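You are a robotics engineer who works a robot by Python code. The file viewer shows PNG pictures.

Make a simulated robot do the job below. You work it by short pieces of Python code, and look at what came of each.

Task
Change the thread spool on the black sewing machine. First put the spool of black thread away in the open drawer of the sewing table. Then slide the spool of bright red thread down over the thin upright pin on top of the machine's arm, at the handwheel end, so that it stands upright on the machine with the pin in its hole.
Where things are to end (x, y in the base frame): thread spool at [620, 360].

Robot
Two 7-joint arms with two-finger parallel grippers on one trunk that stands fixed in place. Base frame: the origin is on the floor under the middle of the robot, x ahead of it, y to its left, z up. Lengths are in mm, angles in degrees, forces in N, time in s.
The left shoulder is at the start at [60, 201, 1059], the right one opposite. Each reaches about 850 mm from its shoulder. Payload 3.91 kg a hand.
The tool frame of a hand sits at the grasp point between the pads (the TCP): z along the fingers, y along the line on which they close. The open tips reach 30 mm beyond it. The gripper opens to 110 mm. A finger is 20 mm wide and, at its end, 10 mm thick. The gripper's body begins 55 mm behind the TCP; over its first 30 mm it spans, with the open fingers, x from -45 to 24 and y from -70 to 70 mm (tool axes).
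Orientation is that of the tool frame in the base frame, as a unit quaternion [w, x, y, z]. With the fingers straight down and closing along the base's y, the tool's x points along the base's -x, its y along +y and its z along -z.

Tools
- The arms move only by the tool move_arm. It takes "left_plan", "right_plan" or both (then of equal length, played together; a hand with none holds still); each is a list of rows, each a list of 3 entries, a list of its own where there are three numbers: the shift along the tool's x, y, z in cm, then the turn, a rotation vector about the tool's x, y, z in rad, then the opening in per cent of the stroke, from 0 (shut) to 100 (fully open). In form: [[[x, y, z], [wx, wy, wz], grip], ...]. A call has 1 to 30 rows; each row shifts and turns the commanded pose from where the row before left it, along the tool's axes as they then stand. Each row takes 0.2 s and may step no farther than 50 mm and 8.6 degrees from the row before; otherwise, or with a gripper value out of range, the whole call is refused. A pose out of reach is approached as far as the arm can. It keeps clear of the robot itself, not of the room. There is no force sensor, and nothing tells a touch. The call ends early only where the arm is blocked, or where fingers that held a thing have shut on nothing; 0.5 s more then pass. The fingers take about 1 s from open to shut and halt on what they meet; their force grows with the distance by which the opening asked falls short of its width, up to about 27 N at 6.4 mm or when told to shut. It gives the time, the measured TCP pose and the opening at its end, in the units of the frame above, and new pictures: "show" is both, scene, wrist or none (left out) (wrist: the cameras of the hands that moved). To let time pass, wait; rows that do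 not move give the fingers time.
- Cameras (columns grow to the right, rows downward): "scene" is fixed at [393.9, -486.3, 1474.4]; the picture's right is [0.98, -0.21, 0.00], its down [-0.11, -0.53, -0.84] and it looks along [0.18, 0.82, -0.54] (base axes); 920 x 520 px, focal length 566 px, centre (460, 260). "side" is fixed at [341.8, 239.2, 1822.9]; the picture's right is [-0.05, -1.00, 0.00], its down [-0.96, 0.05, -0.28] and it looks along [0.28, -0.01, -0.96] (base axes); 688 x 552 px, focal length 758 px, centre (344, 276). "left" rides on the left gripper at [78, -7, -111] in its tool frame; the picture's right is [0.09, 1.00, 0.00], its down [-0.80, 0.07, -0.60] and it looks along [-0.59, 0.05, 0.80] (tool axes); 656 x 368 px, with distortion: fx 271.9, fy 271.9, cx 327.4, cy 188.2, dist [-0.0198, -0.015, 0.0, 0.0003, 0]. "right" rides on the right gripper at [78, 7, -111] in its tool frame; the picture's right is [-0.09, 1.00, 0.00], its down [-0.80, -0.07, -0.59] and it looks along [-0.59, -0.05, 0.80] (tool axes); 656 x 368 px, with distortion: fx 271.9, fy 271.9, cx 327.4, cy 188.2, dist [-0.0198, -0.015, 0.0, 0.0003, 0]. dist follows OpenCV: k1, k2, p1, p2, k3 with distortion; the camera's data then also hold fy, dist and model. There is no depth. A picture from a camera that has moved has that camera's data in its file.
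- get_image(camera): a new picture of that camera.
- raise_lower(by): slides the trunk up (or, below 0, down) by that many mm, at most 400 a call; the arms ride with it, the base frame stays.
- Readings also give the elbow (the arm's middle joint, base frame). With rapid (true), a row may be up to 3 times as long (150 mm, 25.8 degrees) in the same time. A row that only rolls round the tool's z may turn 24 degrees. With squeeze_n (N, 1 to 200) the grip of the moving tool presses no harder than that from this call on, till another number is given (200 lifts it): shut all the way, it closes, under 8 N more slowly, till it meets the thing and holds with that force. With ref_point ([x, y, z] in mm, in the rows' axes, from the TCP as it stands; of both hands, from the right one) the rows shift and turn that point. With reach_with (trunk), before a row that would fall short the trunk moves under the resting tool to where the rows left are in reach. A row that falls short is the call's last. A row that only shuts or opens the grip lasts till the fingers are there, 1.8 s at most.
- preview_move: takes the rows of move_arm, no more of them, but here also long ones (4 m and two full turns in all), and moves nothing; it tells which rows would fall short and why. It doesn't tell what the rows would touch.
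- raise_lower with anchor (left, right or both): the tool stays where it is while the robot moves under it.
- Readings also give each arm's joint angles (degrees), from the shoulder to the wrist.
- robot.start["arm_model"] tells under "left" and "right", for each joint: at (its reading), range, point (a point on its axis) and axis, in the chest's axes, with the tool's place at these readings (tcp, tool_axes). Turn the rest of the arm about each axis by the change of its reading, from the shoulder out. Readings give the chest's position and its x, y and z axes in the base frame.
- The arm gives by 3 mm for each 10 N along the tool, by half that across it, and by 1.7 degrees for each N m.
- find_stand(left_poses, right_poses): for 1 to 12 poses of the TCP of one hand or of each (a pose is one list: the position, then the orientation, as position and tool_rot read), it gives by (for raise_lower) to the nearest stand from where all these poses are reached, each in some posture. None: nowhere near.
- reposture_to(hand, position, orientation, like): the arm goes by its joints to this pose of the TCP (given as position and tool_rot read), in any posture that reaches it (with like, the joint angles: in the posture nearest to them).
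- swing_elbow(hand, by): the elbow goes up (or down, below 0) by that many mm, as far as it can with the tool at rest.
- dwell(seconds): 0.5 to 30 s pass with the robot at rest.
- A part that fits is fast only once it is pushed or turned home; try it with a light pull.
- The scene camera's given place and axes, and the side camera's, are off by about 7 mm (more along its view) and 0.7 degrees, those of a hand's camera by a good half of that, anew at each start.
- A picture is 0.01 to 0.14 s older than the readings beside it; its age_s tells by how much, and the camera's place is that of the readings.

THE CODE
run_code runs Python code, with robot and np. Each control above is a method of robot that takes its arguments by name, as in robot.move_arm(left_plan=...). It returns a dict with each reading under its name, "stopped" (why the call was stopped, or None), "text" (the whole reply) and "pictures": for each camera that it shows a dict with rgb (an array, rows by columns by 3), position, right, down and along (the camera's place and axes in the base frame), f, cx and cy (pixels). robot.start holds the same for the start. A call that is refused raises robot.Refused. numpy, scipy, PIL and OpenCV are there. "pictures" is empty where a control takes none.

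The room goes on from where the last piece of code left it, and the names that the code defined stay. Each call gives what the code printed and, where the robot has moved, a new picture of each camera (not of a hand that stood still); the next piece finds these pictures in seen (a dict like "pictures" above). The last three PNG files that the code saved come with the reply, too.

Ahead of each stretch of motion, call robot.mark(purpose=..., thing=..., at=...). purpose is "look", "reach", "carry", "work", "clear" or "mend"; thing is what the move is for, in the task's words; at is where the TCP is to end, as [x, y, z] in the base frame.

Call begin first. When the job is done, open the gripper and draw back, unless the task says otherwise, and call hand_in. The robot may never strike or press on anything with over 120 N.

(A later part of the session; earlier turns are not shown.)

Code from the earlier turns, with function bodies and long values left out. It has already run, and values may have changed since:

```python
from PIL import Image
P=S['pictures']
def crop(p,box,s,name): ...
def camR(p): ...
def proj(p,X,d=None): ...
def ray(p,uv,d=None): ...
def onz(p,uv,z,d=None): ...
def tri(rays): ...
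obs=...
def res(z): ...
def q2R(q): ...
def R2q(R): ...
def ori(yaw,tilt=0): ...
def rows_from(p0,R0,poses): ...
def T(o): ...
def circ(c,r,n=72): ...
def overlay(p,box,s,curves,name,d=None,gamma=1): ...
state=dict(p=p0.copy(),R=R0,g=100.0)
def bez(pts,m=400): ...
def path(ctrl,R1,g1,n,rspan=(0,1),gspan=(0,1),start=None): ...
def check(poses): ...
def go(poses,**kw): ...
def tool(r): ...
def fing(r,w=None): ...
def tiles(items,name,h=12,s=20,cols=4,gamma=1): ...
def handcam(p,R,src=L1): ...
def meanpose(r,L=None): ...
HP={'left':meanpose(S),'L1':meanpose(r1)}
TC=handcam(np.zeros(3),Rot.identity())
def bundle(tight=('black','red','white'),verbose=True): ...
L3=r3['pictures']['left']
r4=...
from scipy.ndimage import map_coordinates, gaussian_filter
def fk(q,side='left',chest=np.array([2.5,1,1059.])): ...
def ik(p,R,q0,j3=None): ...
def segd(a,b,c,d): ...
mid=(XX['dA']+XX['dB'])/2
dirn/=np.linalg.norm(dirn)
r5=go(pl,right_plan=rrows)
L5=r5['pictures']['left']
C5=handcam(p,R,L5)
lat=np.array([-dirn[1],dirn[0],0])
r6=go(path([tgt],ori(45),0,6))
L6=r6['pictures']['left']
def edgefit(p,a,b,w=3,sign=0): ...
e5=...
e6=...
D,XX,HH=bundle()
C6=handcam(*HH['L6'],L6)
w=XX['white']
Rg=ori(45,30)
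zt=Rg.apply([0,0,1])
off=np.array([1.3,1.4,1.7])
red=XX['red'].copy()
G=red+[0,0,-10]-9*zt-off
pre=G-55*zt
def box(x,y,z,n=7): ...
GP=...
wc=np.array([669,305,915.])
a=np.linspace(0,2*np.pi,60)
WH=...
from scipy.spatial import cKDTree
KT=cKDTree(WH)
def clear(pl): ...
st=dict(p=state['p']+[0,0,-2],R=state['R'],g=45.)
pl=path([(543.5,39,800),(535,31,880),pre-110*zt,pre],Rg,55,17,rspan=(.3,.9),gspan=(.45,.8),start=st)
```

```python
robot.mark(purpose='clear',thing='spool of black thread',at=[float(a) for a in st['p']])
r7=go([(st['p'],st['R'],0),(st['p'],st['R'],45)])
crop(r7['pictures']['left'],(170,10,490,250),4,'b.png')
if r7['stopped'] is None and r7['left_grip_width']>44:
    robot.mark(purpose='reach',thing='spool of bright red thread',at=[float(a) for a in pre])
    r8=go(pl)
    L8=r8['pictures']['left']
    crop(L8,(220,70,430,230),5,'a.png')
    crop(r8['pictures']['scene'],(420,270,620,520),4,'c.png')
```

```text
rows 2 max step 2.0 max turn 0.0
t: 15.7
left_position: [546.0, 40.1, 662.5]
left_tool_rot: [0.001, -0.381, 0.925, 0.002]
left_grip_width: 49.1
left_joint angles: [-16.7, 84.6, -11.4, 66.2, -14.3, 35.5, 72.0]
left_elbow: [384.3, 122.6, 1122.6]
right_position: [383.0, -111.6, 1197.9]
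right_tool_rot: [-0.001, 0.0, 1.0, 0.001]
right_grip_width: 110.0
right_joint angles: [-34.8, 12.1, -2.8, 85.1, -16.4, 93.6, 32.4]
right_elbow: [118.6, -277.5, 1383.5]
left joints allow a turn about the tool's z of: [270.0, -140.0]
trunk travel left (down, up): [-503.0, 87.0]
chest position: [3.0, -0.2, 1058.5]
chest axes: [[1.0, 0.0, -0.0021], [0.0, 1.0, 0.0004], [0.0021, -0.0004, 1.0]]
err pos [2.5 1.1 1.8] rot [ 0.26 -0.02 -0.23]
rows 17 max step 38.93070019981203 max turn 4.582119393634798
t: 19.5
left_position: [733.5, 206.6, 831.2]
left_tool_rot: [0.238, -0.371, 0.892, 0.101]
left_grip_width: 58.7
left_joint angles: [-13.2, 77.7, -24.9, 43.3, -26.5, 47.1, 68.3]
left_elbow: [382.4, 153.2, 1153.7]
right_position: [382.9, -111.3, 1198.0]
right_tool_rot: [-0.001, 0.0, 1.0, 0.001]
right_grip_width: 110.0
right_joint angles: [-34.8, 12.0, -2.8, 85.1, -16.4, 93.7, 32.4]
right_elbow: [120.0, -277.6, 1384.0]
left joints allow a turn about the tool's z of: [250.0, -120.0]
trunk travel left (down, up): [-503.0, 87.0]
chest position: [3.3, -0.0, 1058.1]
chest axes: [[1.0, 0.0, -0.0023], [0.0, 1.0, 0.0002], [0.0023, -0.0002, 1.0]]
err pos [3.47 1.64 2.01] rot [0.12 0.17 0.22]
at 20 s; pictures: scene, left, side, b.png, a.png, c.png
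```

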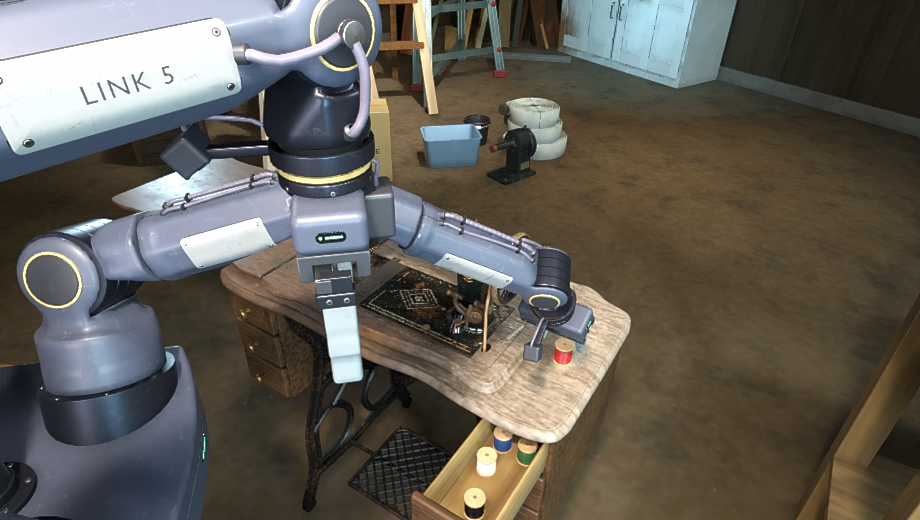

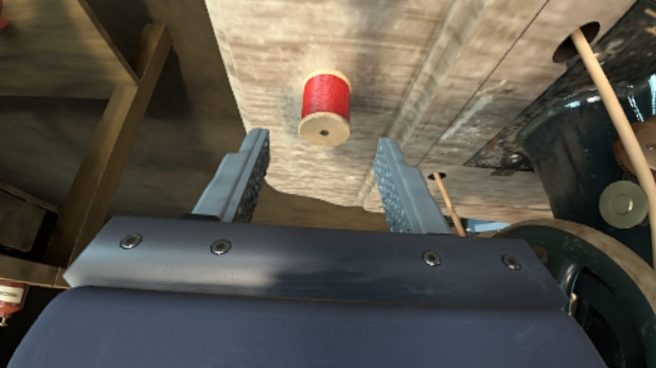

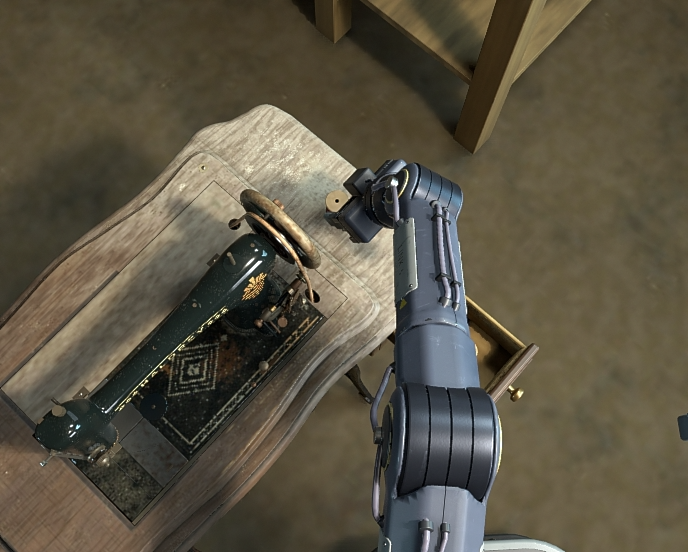

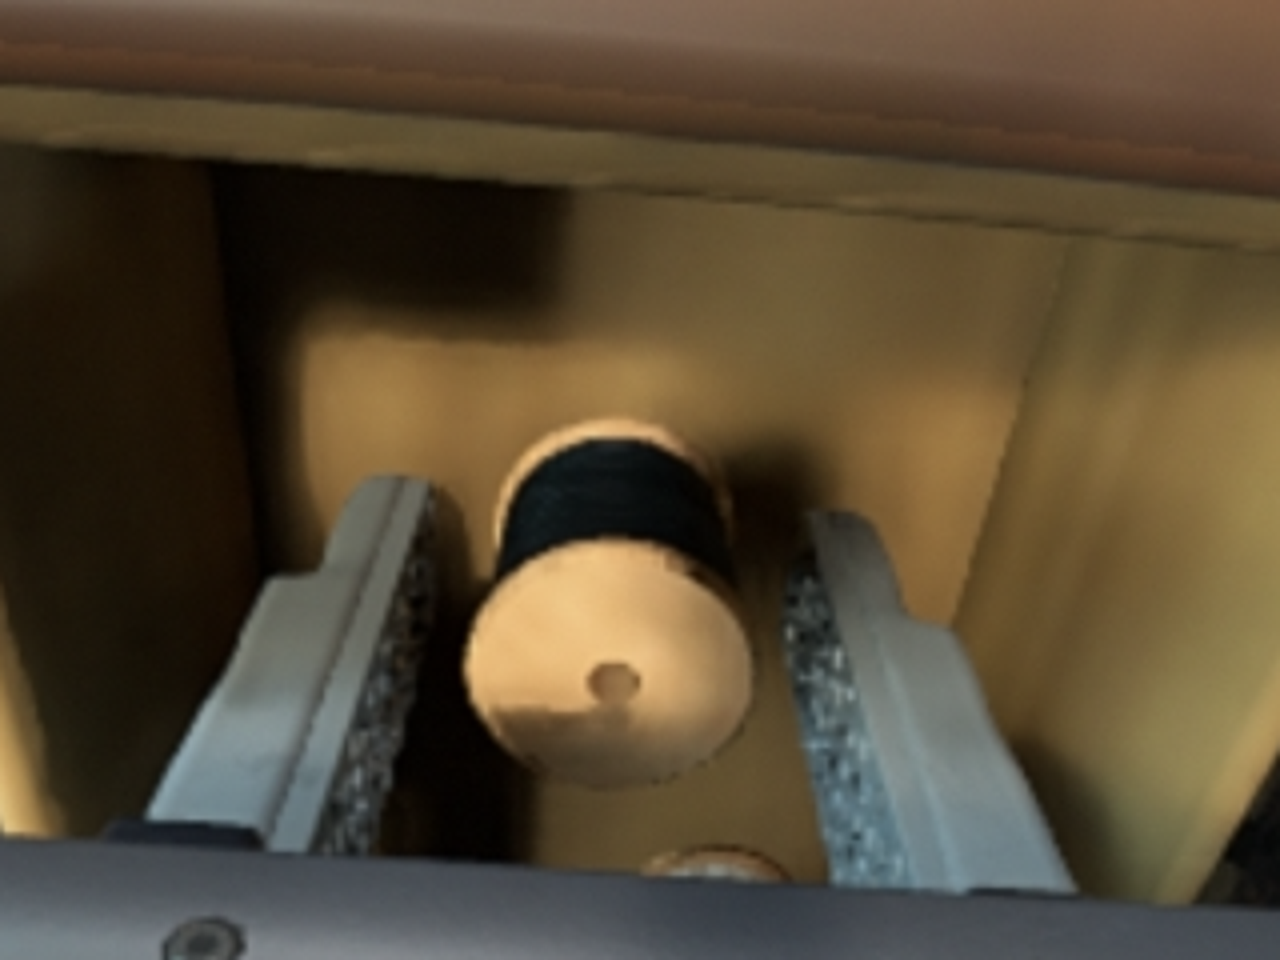

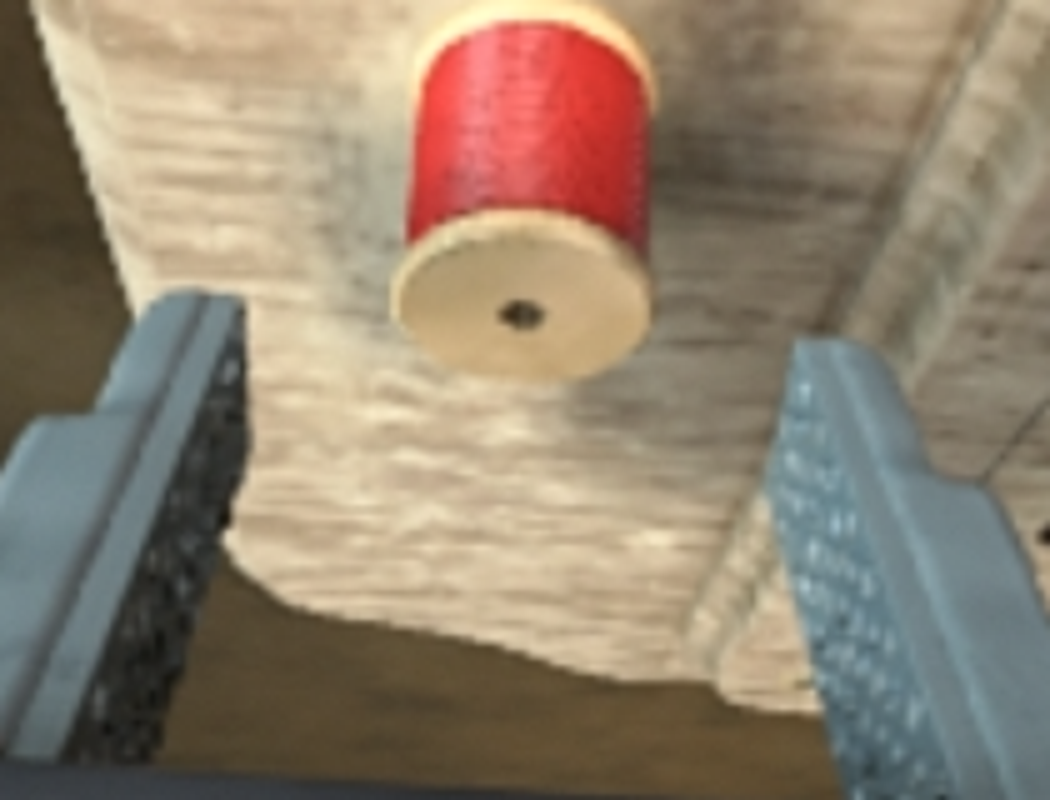

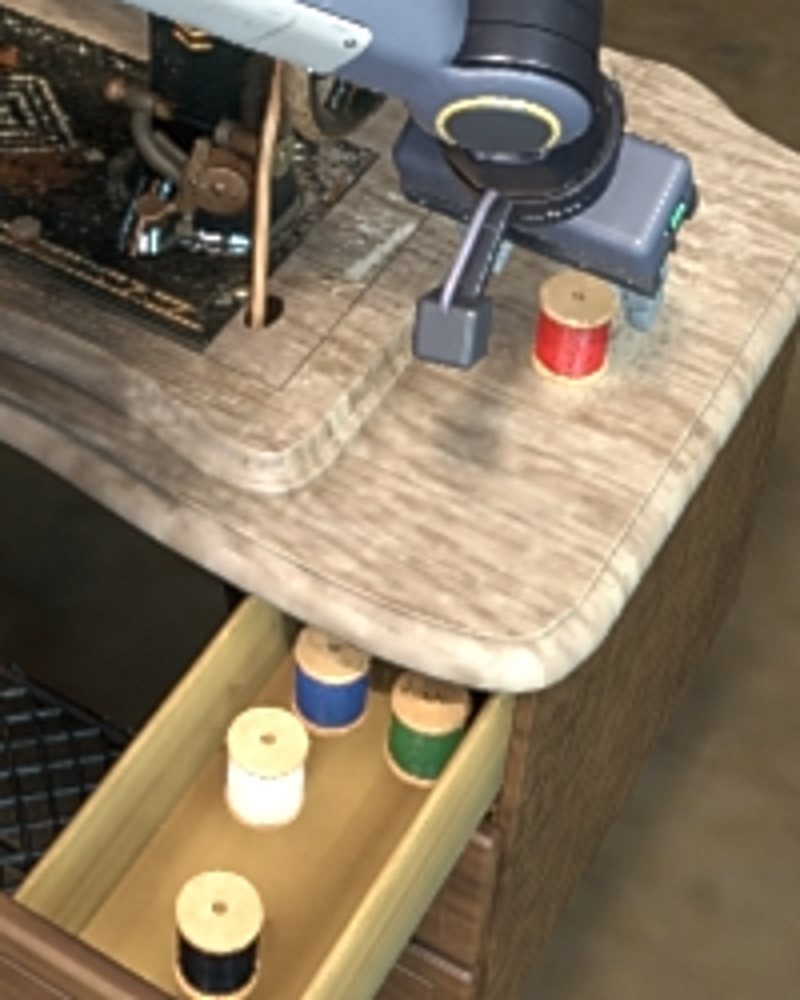

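```python
for n in('cA','cB'): obs.pop(n)
HP['L8']=meanpose(r8)
obs['red']['L8']=(220+521/5,70+315/5)
D,XX,HH=bundle()
p,R=HH['L8']
delta=XX['red']+[0,0,-10]-9*zt-p; print(delta,G-pre)
overlay(handcam(p,R,L8),(280,60,370,160),10,[circ(XX['red'],17.1),circ(XX['red']-[0,0,40],17.1)],'b.png',D['left'])
if np.linalg.norm(delta-(G-pre))<5:
    tgt=state['p']+delta
    robot.mark(purpose='reach',thing='spool of bright red thread',at=[float(a) for a in tgt])
    r9=go(path([tgt],Rg,55,5))
    L9=r9['pictures']['left']
    crop(L9,(220,70,430,230),5,'a.png')
```

```text
res bedc left [-1.13  0.24]
  res dB side [-0.92 -0.49]
  res dB right [-0.69 -0.64]
  res plc left [-1.88  1.89]
cost 39.92339862475845 F [ 9.31 28.59  0.65] Sy [ 24.26  45.   -66.45  23.07  25.29 -65.42]
scene [ 3.55  1.77  6.21 -0.73  0.28 -0.74]
side [-2.38 -0.49  7.21 -0.23  0.1  -0.13]
right [-1.15  1.62  1.1   0.12 -0.21  0.27]
left [ 1.67  1.85  5.02 -0.17  0.15  0.18]
black [615.09 358.37 989.01] [0.68 0.44 1.26]
red [754.05 228.97 784.84] [0.81 0.78 1.29]
white [584.7  113.88 666.16] [0.76 0.7  1.49]
left [ 347.52  379.   1250.64] [ 0.02  0.36  0.37 -0.05 -0.02  0.02]
L1 [ 612.06  358.95 1047.18] [-0.72 -0.36 -0.24  0.06 -0.01 -0.03]
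L2 [614.13 358.46 985.67] [ 0.35  0.06 -0.27  0.07  0.02 -0.01]
L4 [ 615.3   358.52 1040.75] [-0.37  0.06  0.07  0.    0.01  0.01]
L5 [545.67  40.75 717.54] [ 0.23 -0.46 -0.18 -0.01 -0.01 -0.01]
L6 [544.29  41.13 664.01] [ 0.1   0.25  0.18  0.   -0.    0.  ]
L8 [733.2  206.85 831.23] [ 0.04  0.13  0.17  0.   -0.    0.  ]
[ 17.67  18.94 -48.59] [ 19.45  19.45 -47.63]
rows 5 max step 17.016879395728107 max turn 6.943249942550706e-15
t: 20.9
left_position: [749.4, 224.8, 781.0]
left_tool_rot: [0.238, -0.371, 0.892, 0.101]
left_grip_width: 58.7
left_joint angles: [-7.3, 86.3, -24.0, 31.2, -25.8, 48.2, 65.7]
left_elbow: [392.8, 167.4, 1094.5]
right_position: [382.2, -110.4, 1197.6]
right_tool_rot: [-0.001, 0.0, 1.0, 0.001]
right_grip_width: 110.0
right_joint angles: [-34.8, 12.0, -2.8, 85.1, -16.4, 93.7, 32.5]
right_elbow: [120.0, -277.6, 1384.0]
left joints allow a turn about the tool's z of: [240.0, -110.0]
trunk travel left (down, up): [-503.0, 87.0]
chest position: [3.4, 0.1, 1058.1]
chest axes: [[1.0, 0.0, -0.0024], [0.0, 1.0, 0.0001], [0.0024, -0.0001, 1.0]]
err pos [1.71 0.9  0.4 ] rot [0.12 0.17 0.22]
at 21 s; pictures: scene, left, side, b.png, a.png
```

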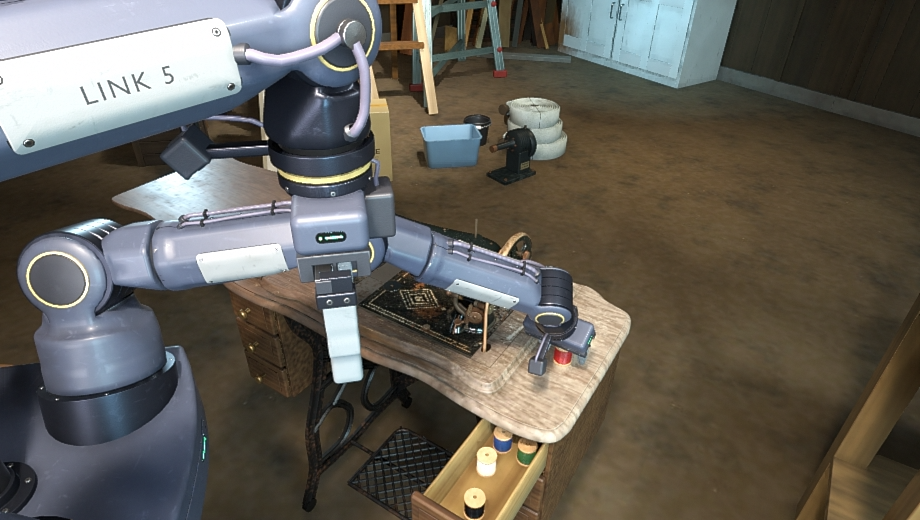

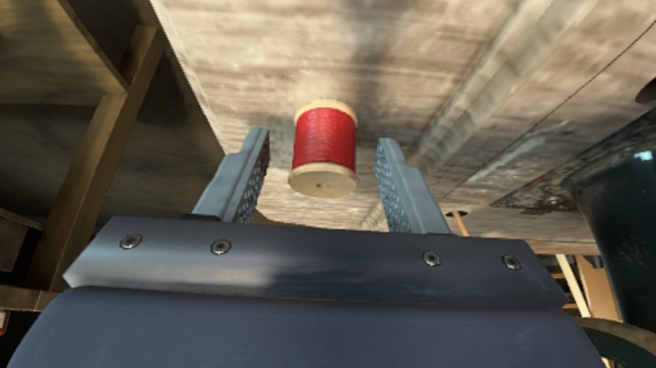

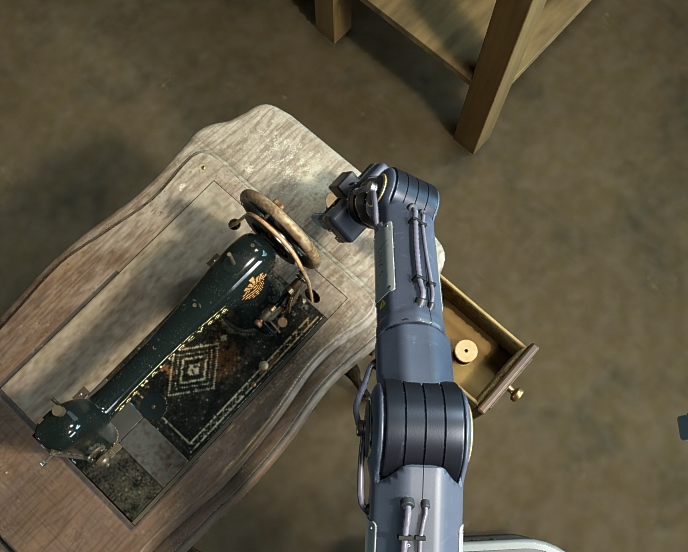

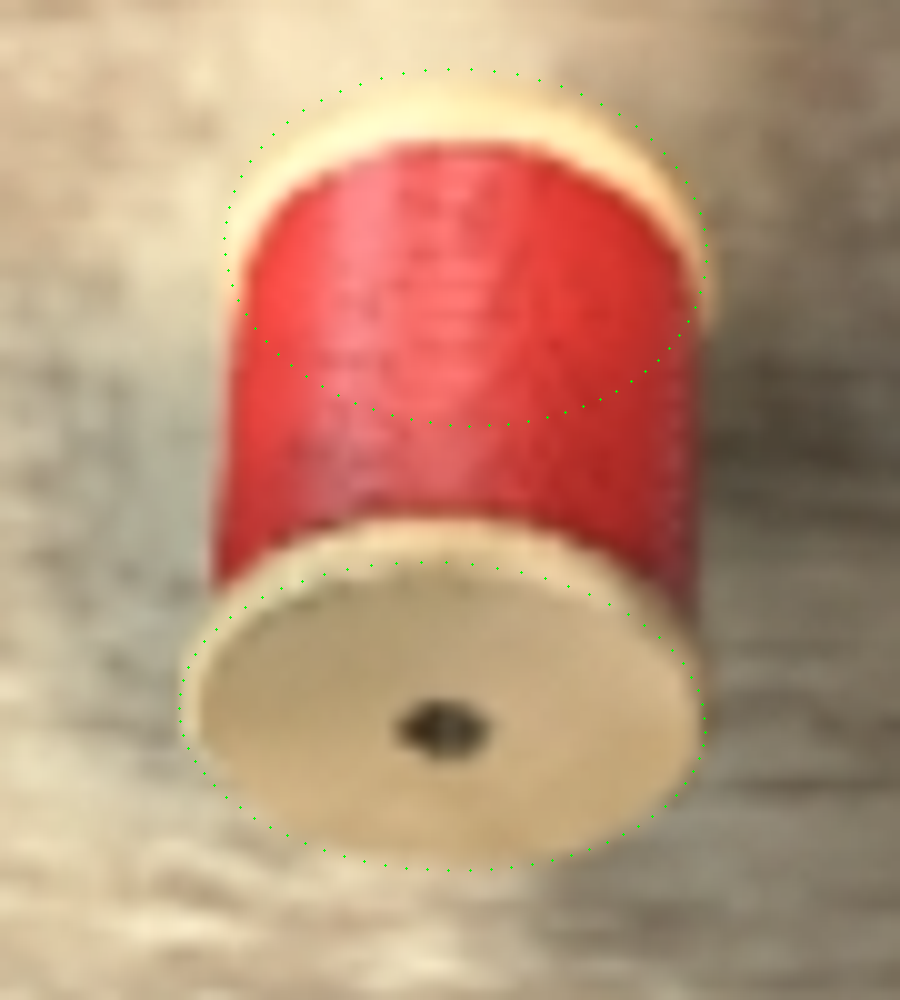

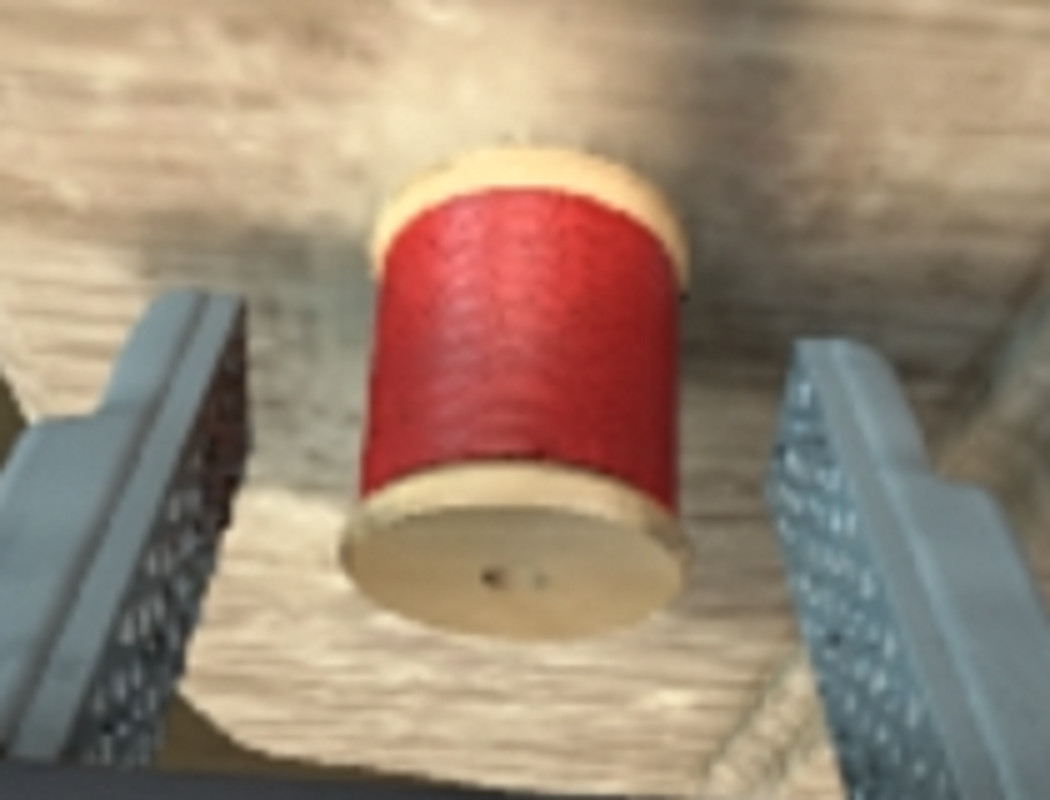

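```python
r10=go([(state['p'],state['R'],0)],squeeze_n=18)
L10=r10['pictures']['left']
crop(L10,(220,70,430,230),5,'a.png')
HP['L9']=meanpose(r9)
obs['red']['L9']=(220+514/5,70+578/5)
D,XX,HH=bundle()
p,R=HH['L9']; rt=R.inv().apply(XX['red']-p); ax=R.inv().apply([0,0,1]); print(rt,ax,XX['red']-p)
overlay(dict(TC,rgb=L10['rgb']),(270,90,380,210),9,[R.inv().apply(circ(XX['red']-[0,0,h],17.1)-p) for h in(0,39.5)],'b.png',D['left'])
Ri=ori(0,30)
pin=np.r_[(XX['black'][:2]+XX['pinbase'][:2])/2,XX['pinbase'][2]]
c,v=ray(P['scene'],obs['pintop']['scene'],D['scene']); t=(pin[:2]-c[:2])@v[:2]/(v[:2]@v[:2]); ptop=(c+t*v)[2]
c,v=ray(P['right'],obs['pintop']['right'],D['right']); t=(pin[:2]-c[:2])@v[:2]/(v[:2]@v[:2]); print(pin,ptop,c+t*v)
hov=np.r_[pin[:2],ptop+7+39.5]-Ri.apply(rt)-np.array([1.3,1.0,1.7]); print(hov)
s0=state['p']
pl=path([s0+[0,0,110],(715,185,1010),(650,235,1130),hov+[0,-10,100],hov],Ri,0,20,rspan=(.35,.85))
check(pl);clear(pl)
print(robot.preview_move(left_plan=rows_from(state['p'],state['R'],pl))['text'])
```

```text
rows 1 max step 0.0 max turn 0.0
t: 22.4
left_position: [750.2, 225.2, 782.7]
left_tool_rot: [0.238, -0.372, 0.892, 0.1]
left_grip_width: 33.7
left_joint angles: [-7.4, 86.0, -24.1, 31.7, -25.8, 47.8, 65.7]
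left_elbow: [392.1, 169.0, 1094.6]
right_position: [382.2, -110.5, 1197.6]
right_tool_rot: [-0.001, 0.0, 1.0, 0.001]
right_grip_width: 110.0
right_joint angles: [-34.8, 12.0, -2.8, 85.0, -16.4, 93.7, 32.4]
right_elbow: [120.0, -277.6, 1384.0]
left joints allow a turn about the tool's z of: [240.0, -110.0]
trunk travel left (down, up): [-503.0, 87.0]
chest position: [3.3, 0.1, 1058.1]
chest axes: [[1.0, 0.0, -0.0024], [0.0, 1.0, 0.0001], [0.0024, -0.0001, 1.0]]
err pos [2.51 1.3  2.1 ] rot [-0.01  0.12  0.3 ]
  res bedc left [-1.13  0.24]
  res dB side [-0.91 -0.47]
  res dB right [-0.69 -0.63]
  res plc left [-1.89  1.89]
cost 41.14574937569702 F [ 9.31 28.73  0.66] Sy [ 24.11  45.11 -66.25  22.85  25.39 -65.15]
scene [ 3.69  1.81  6.55 -0.75  0.27 -0.71]
side [-2.11 -0.96  7.48 -0.27  0.07 -0.15]
right [-1.12  1.63  1.45  0.15 -0.2   0.27]
left [ 1.62  1.85  5.11 -0.14  0.17  0.18]
black [615.08 358.46 988.68] [0.65 0.44 1.23]
red [754.04 229.3  784.03] [0.75 0.75 1.13]
white [584.54 114.04 665.81] [0.74 0.7  1.47]
left [ 347.54  378.98 1250.65] [ 0.05  0.34  0.37 -0.05 -0.03  0.02]
L1 [ 612.03  359.02 1047.11] [-0.75 -0.29 -0.31  0.07 -0.01 -0.03]
L2 [614.06 358.55 985.56] [ 0.27  0.15 -0.37  0.07  0.02 -0.01]
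L4 [ 615.26  358.56 1040.75] [-0.4   0.1   0.07  0.    0.01  0.01]
L5 [545.52  40.79 717.49] [ 0.08 -0.42 -0.23 -0.01 -0.   -0.01]
L6 [544.29  41.11 664.  ] [ 0.09  0.23  0.16 -0.   -0.    0.  ]
L8 [732.9  206.81 830.89] [-0.27  0.09 -0.16  0.    0.01  0.  ]
L9 [749.94 224.59 782.26] [ 0.57 -0.14  0.62  0.   -0.   -0.  ]
[-6.28  0.43  1.57] [-0.5   0.   -0.87] [4.1  4.72 1.76]
[615.26 358.54 948.38] 984.0887052302689 [614.32 359.2  985.88]
[ 607.73  357.11 1027.11]
rows 20 max step 36.609782226384745 max turn 6.95288237343632
[747.69 223.89 783.48] wheel 34 table 7
[747.55 223.74 792.06] wheel 34 table 15
[747.  223.2 806.1] wheel 34 table 29
[745.61 222.03 825.22] wheel 34 table 48
[742.89 220.26 848.86] wheel 29 table 72
[738.4  218.27 876.37] wheel 29 table 99
[731.79 216.79 906.96] wheel 28 table 130
[722.85 216.82 939.71] wheel 27 table 163
[711.5  219.51 973.47] wheel 36 table 196
[ 697.84  226.01 1006.81] wheel 24 table 230
[ 682.2   237.34 1037.89] wheel 23 table 261
[ 665.15  254.15 1064.31] wheel 47 table 287
[ 647.68  276.32 1082.93] wheel 66 table 306
[ 631.52  301.92 1090.06] wheel 75 table 313
[ 619.18  325.87 1083.79] wheel 67 table 307
[ 612.1   342.53 1068.53] wheel 52 table 292
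[ 609.    351.44 1051.88] wheel 35 table 275
[ 607.96  355.37 1038.43] wheel 21 table 261
[ 607.74  356.78 1029.98] wheel 13 table 253
[ 607.73  357.11 1027.11] wheel 10 table 250
every row is in reach
at 22 s; pictures: scene, left, side, a.png, b.png
```

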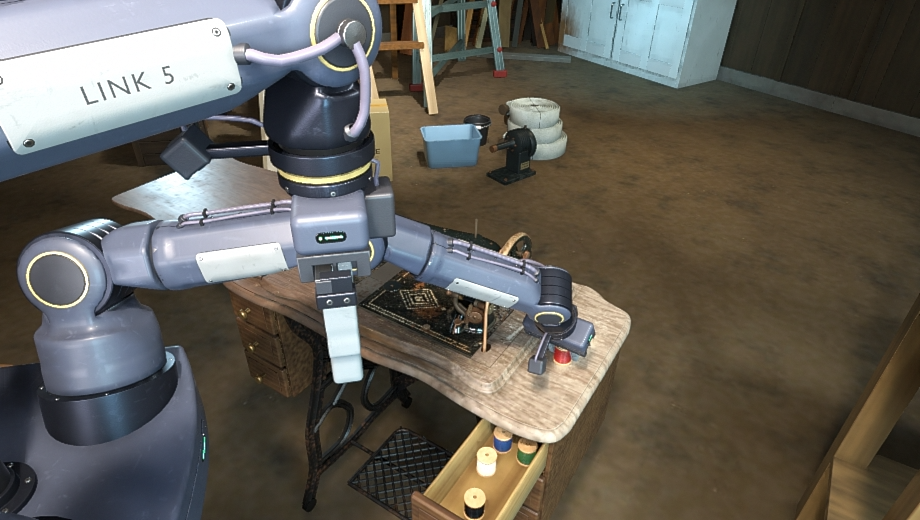

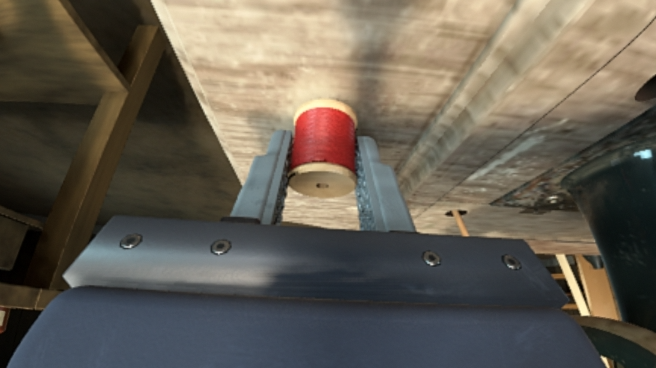

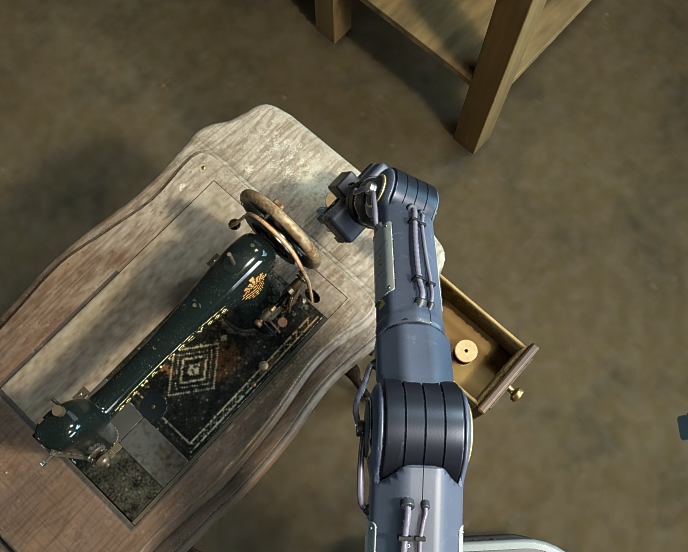

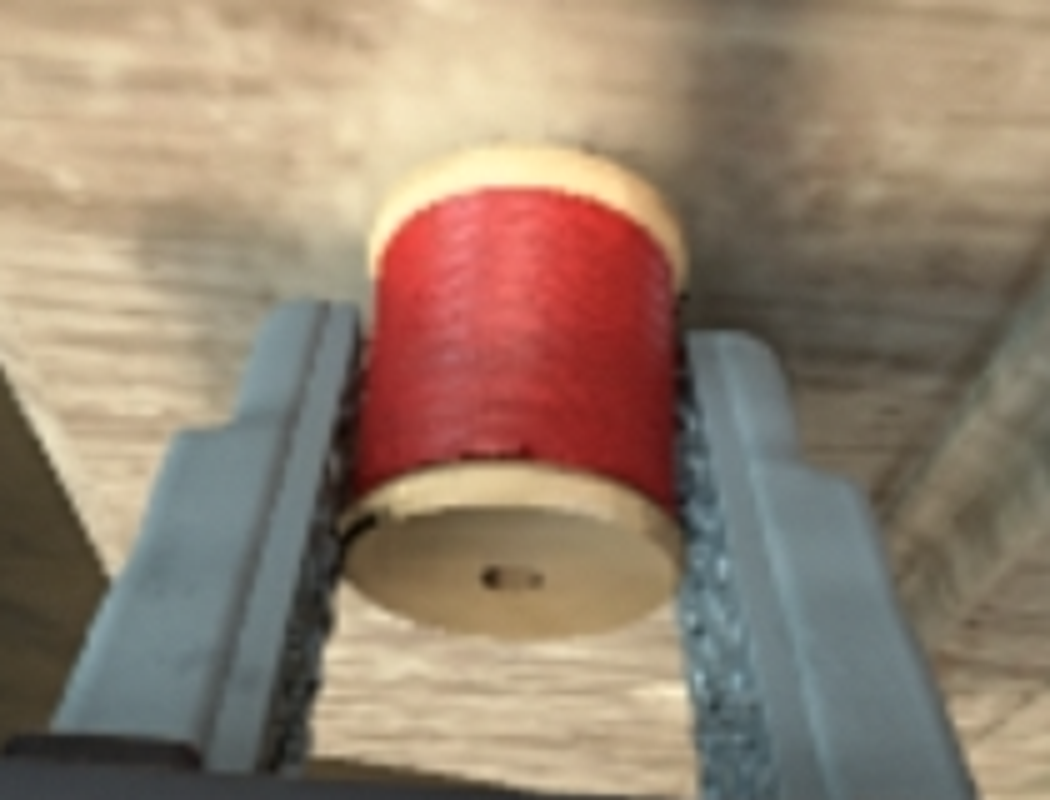

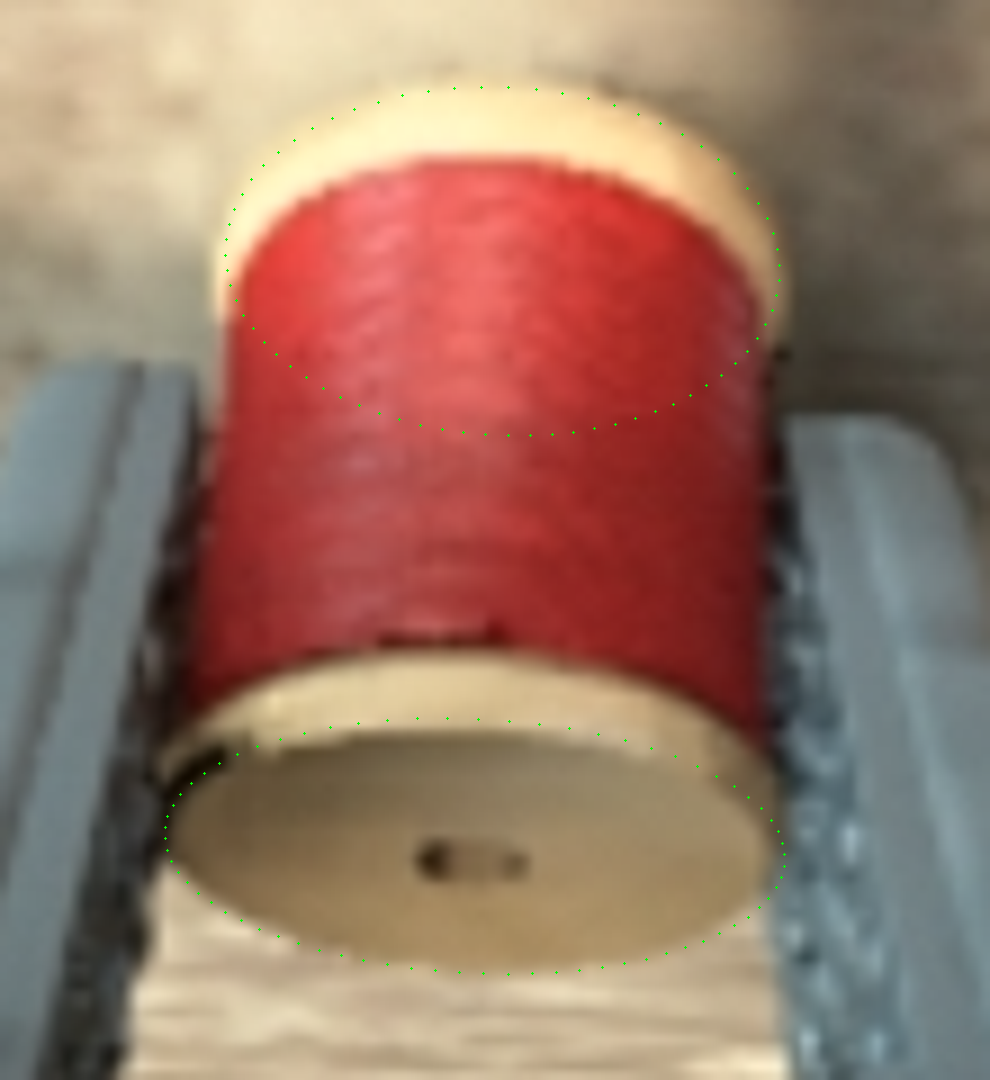

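```python
pl=path([s0+[0,0,110],(722,178,1020),(655,228,1140),hov+[0,-10,100],hov],Ri,0,20,rspan=(.35,.85))
robot.mark(purpose='carry',thing='spool of bright red thread',at=[float(a) for a in hov])
r11=go(pl)
L11=r11['pictures']['left']
Image.fromarray(overlay(L11,(230,20,430,220),5,[],None,gamma=.7)).save('a.png')
a=overlay(r4['pictures']['scene'],(450,180,505,250),12,[],None); b=overlay(r11['pictures']['scene'],(450,180,505,250),12,[],None)
Image.fromarray(np.hstack([a,b])).save('b.png')
```

```text
rows 20 max step 37.45196972784739 max turn 6.95288237343632
t: 24.1
left_position: [735.9, 217.1, 900.1]
left_tool_rot: [0.238, -0.372, 0.892, 0.099]
left_grip_width: 25.9
left_joint angles: [-14.0, 71.3, -24.2, 42.6, -25.3, 52.7, 63.5]
left_elbow: [372.3, 165.2, 1189.3]
right_position: [381.8, -110.6, 1197.7]
right_tool_rot: [-0.001, 0.0, 1.0, 0.001]
right_grip_width: 110.0
right_joint angles: [-34.8, 12.0, -2.8, 85.0, -16.4, 93.7, 32.4]
right_elbow: [120.0, -277.6, 1384.0]
left joints allow a turn about the tool's z of: [240.0, -120.0]
trunk travel left (down, up): [-503.0, 87.0]
chest position: [2.9, -0.0, 1058.1]
chest axes: [[1.0, 0.0, -0.002], [0.0, 1.0, 0.0002], [0.002, -0.0002, 1.0]]
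stopped in row 7 (left hand): the held thing left the tool; the commanded pose is now the measured one
err pos [ 128.17 -140.01 -127.01] rot [-0.08  0.11 45.27]
at 24 s; pictures: scene, left, side, a.png, b.png
```

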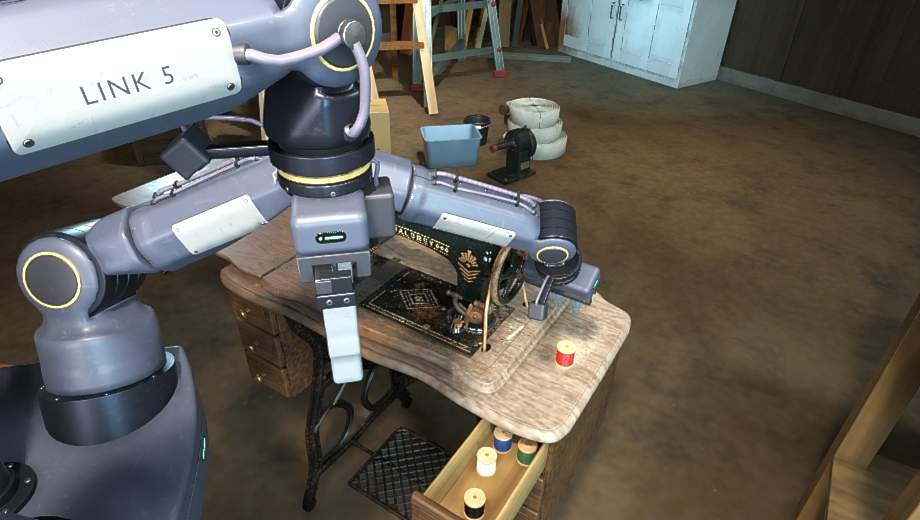

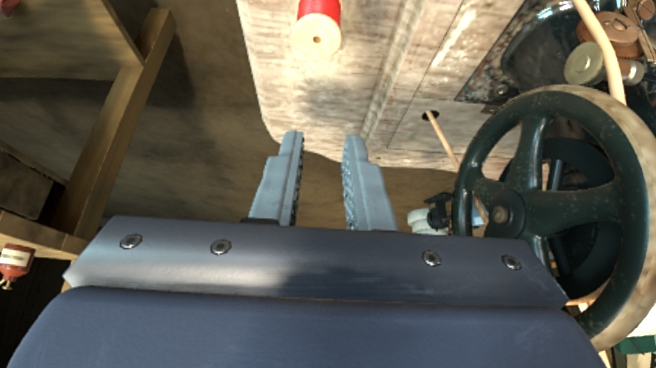

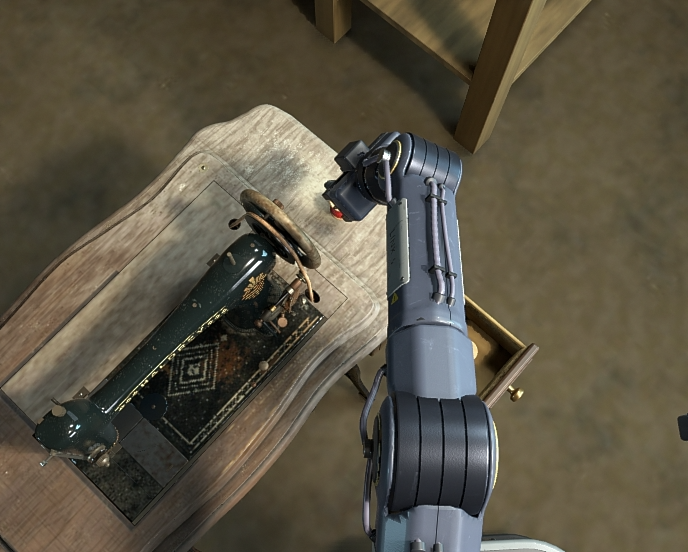

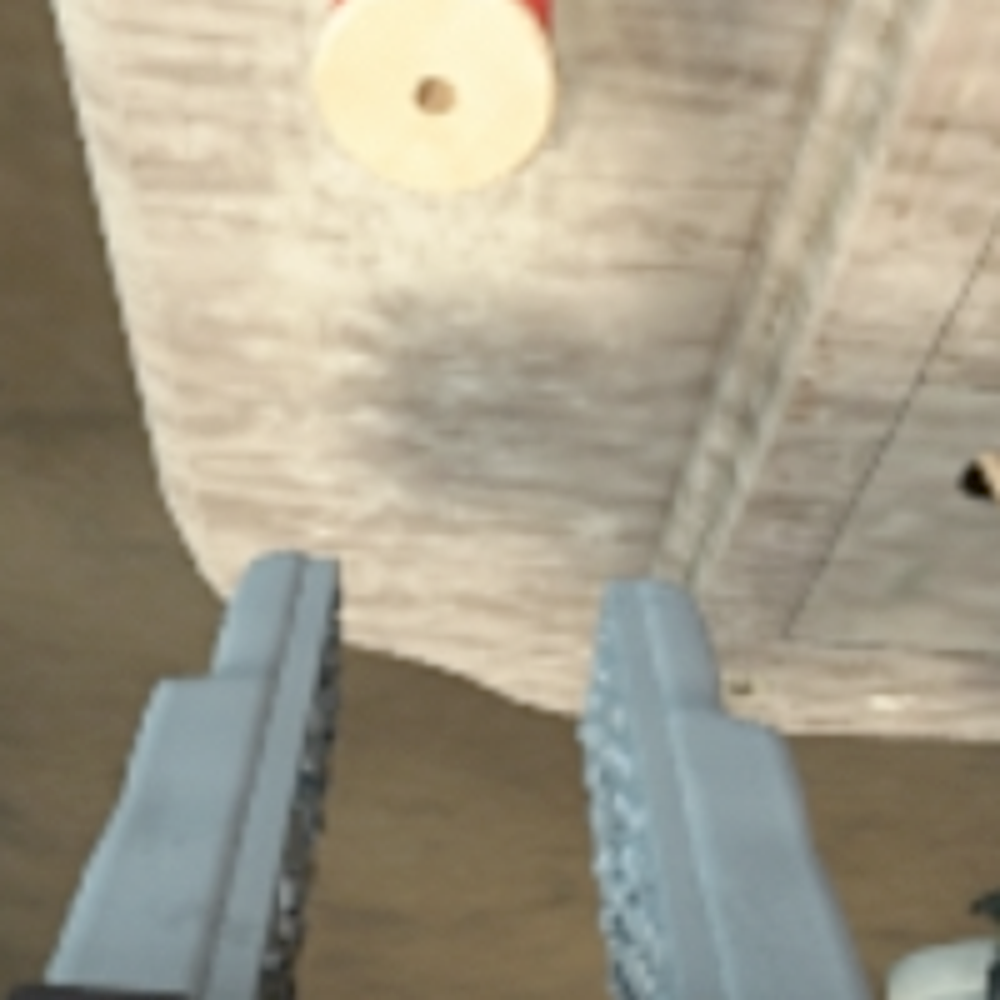

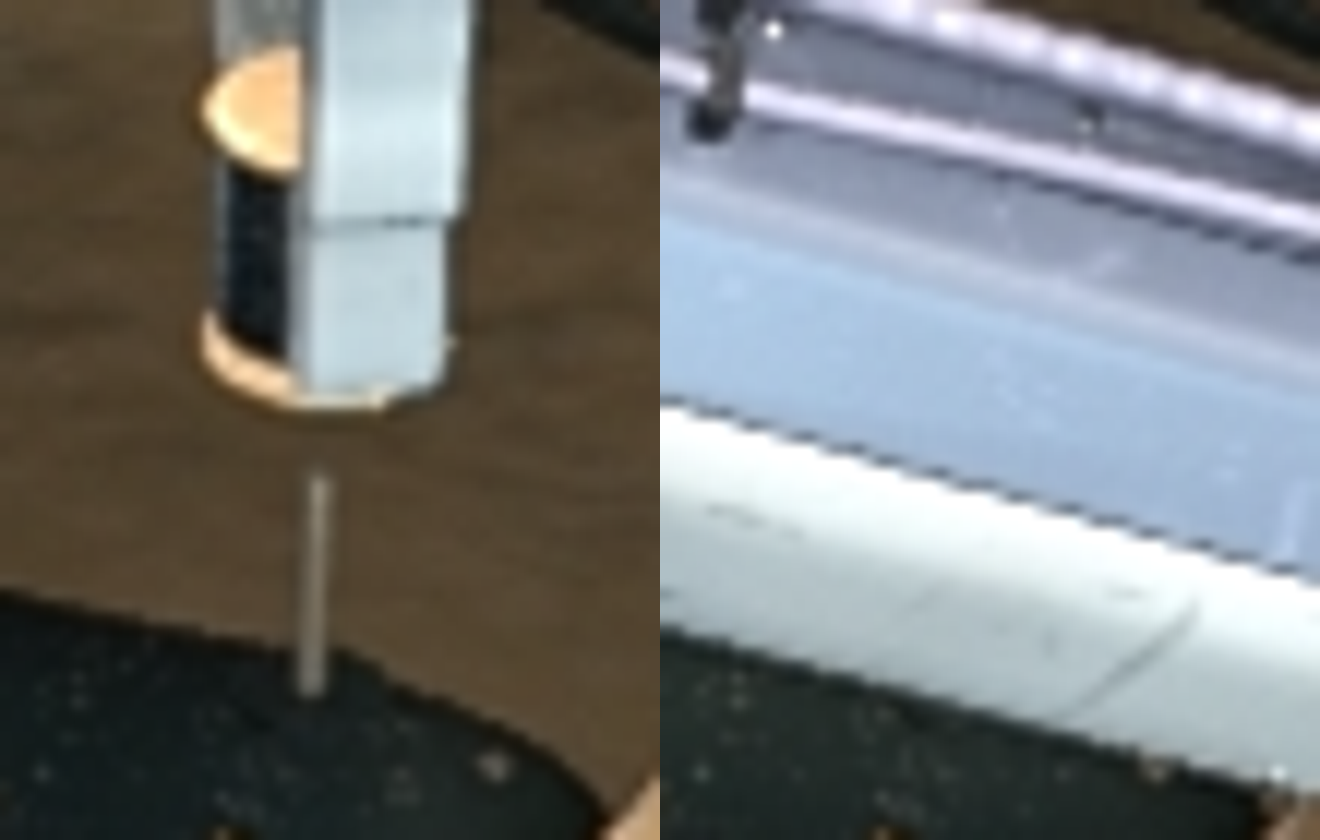

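```python
print([g for _,_,g in pl])
state.update(p=np.array(r11['left_position']),R=q2R(r11['left_tool_rot']),g=23.5)
L11b=seen['left']
a=overlay(L11,(280,0,360,70),8,[],None); b=overlay(L11b,(280,0,360,70),8,[],None)
Image.fromarray(np.hstack([a,b])).save('a.png')
ims=[overlay(p,(535,320,595,380),8,[],None) for p in(P['scene'],r10['pictures']['scene'],r11['pictures']['scene'],seen['scene'])]
Image.fromarray(np.vstack([np.hstack(ims[:2]),np.hstack(ims[2:])])).save('b.png')
ims=[overlay(p,(260,95,390,230),5,[],None,gamma=.7) for p in(L3,L10)]
Image.fromarray(np.hstack(ims)).save('c.png')
```

```text
[np.float64(0.0), np.float64(0.0), np.float64(0.0), np.float64(0.0), np.float64(0.0), np.float64(0.0), np.float64(0.0), np.float64(0.0), np.float64(0.0), np.float64(0.0), np.float64(0.0), np.float64(0.0), np.float64(0.0), np.float64(0.0), np.float64(0.0), np.float64(0.0), np.float64(0.0), np.float64(0.0), np.float64(0.0), np.float64(0.0)]
at 24 s; pictures: a.png, b.png, c.png
```

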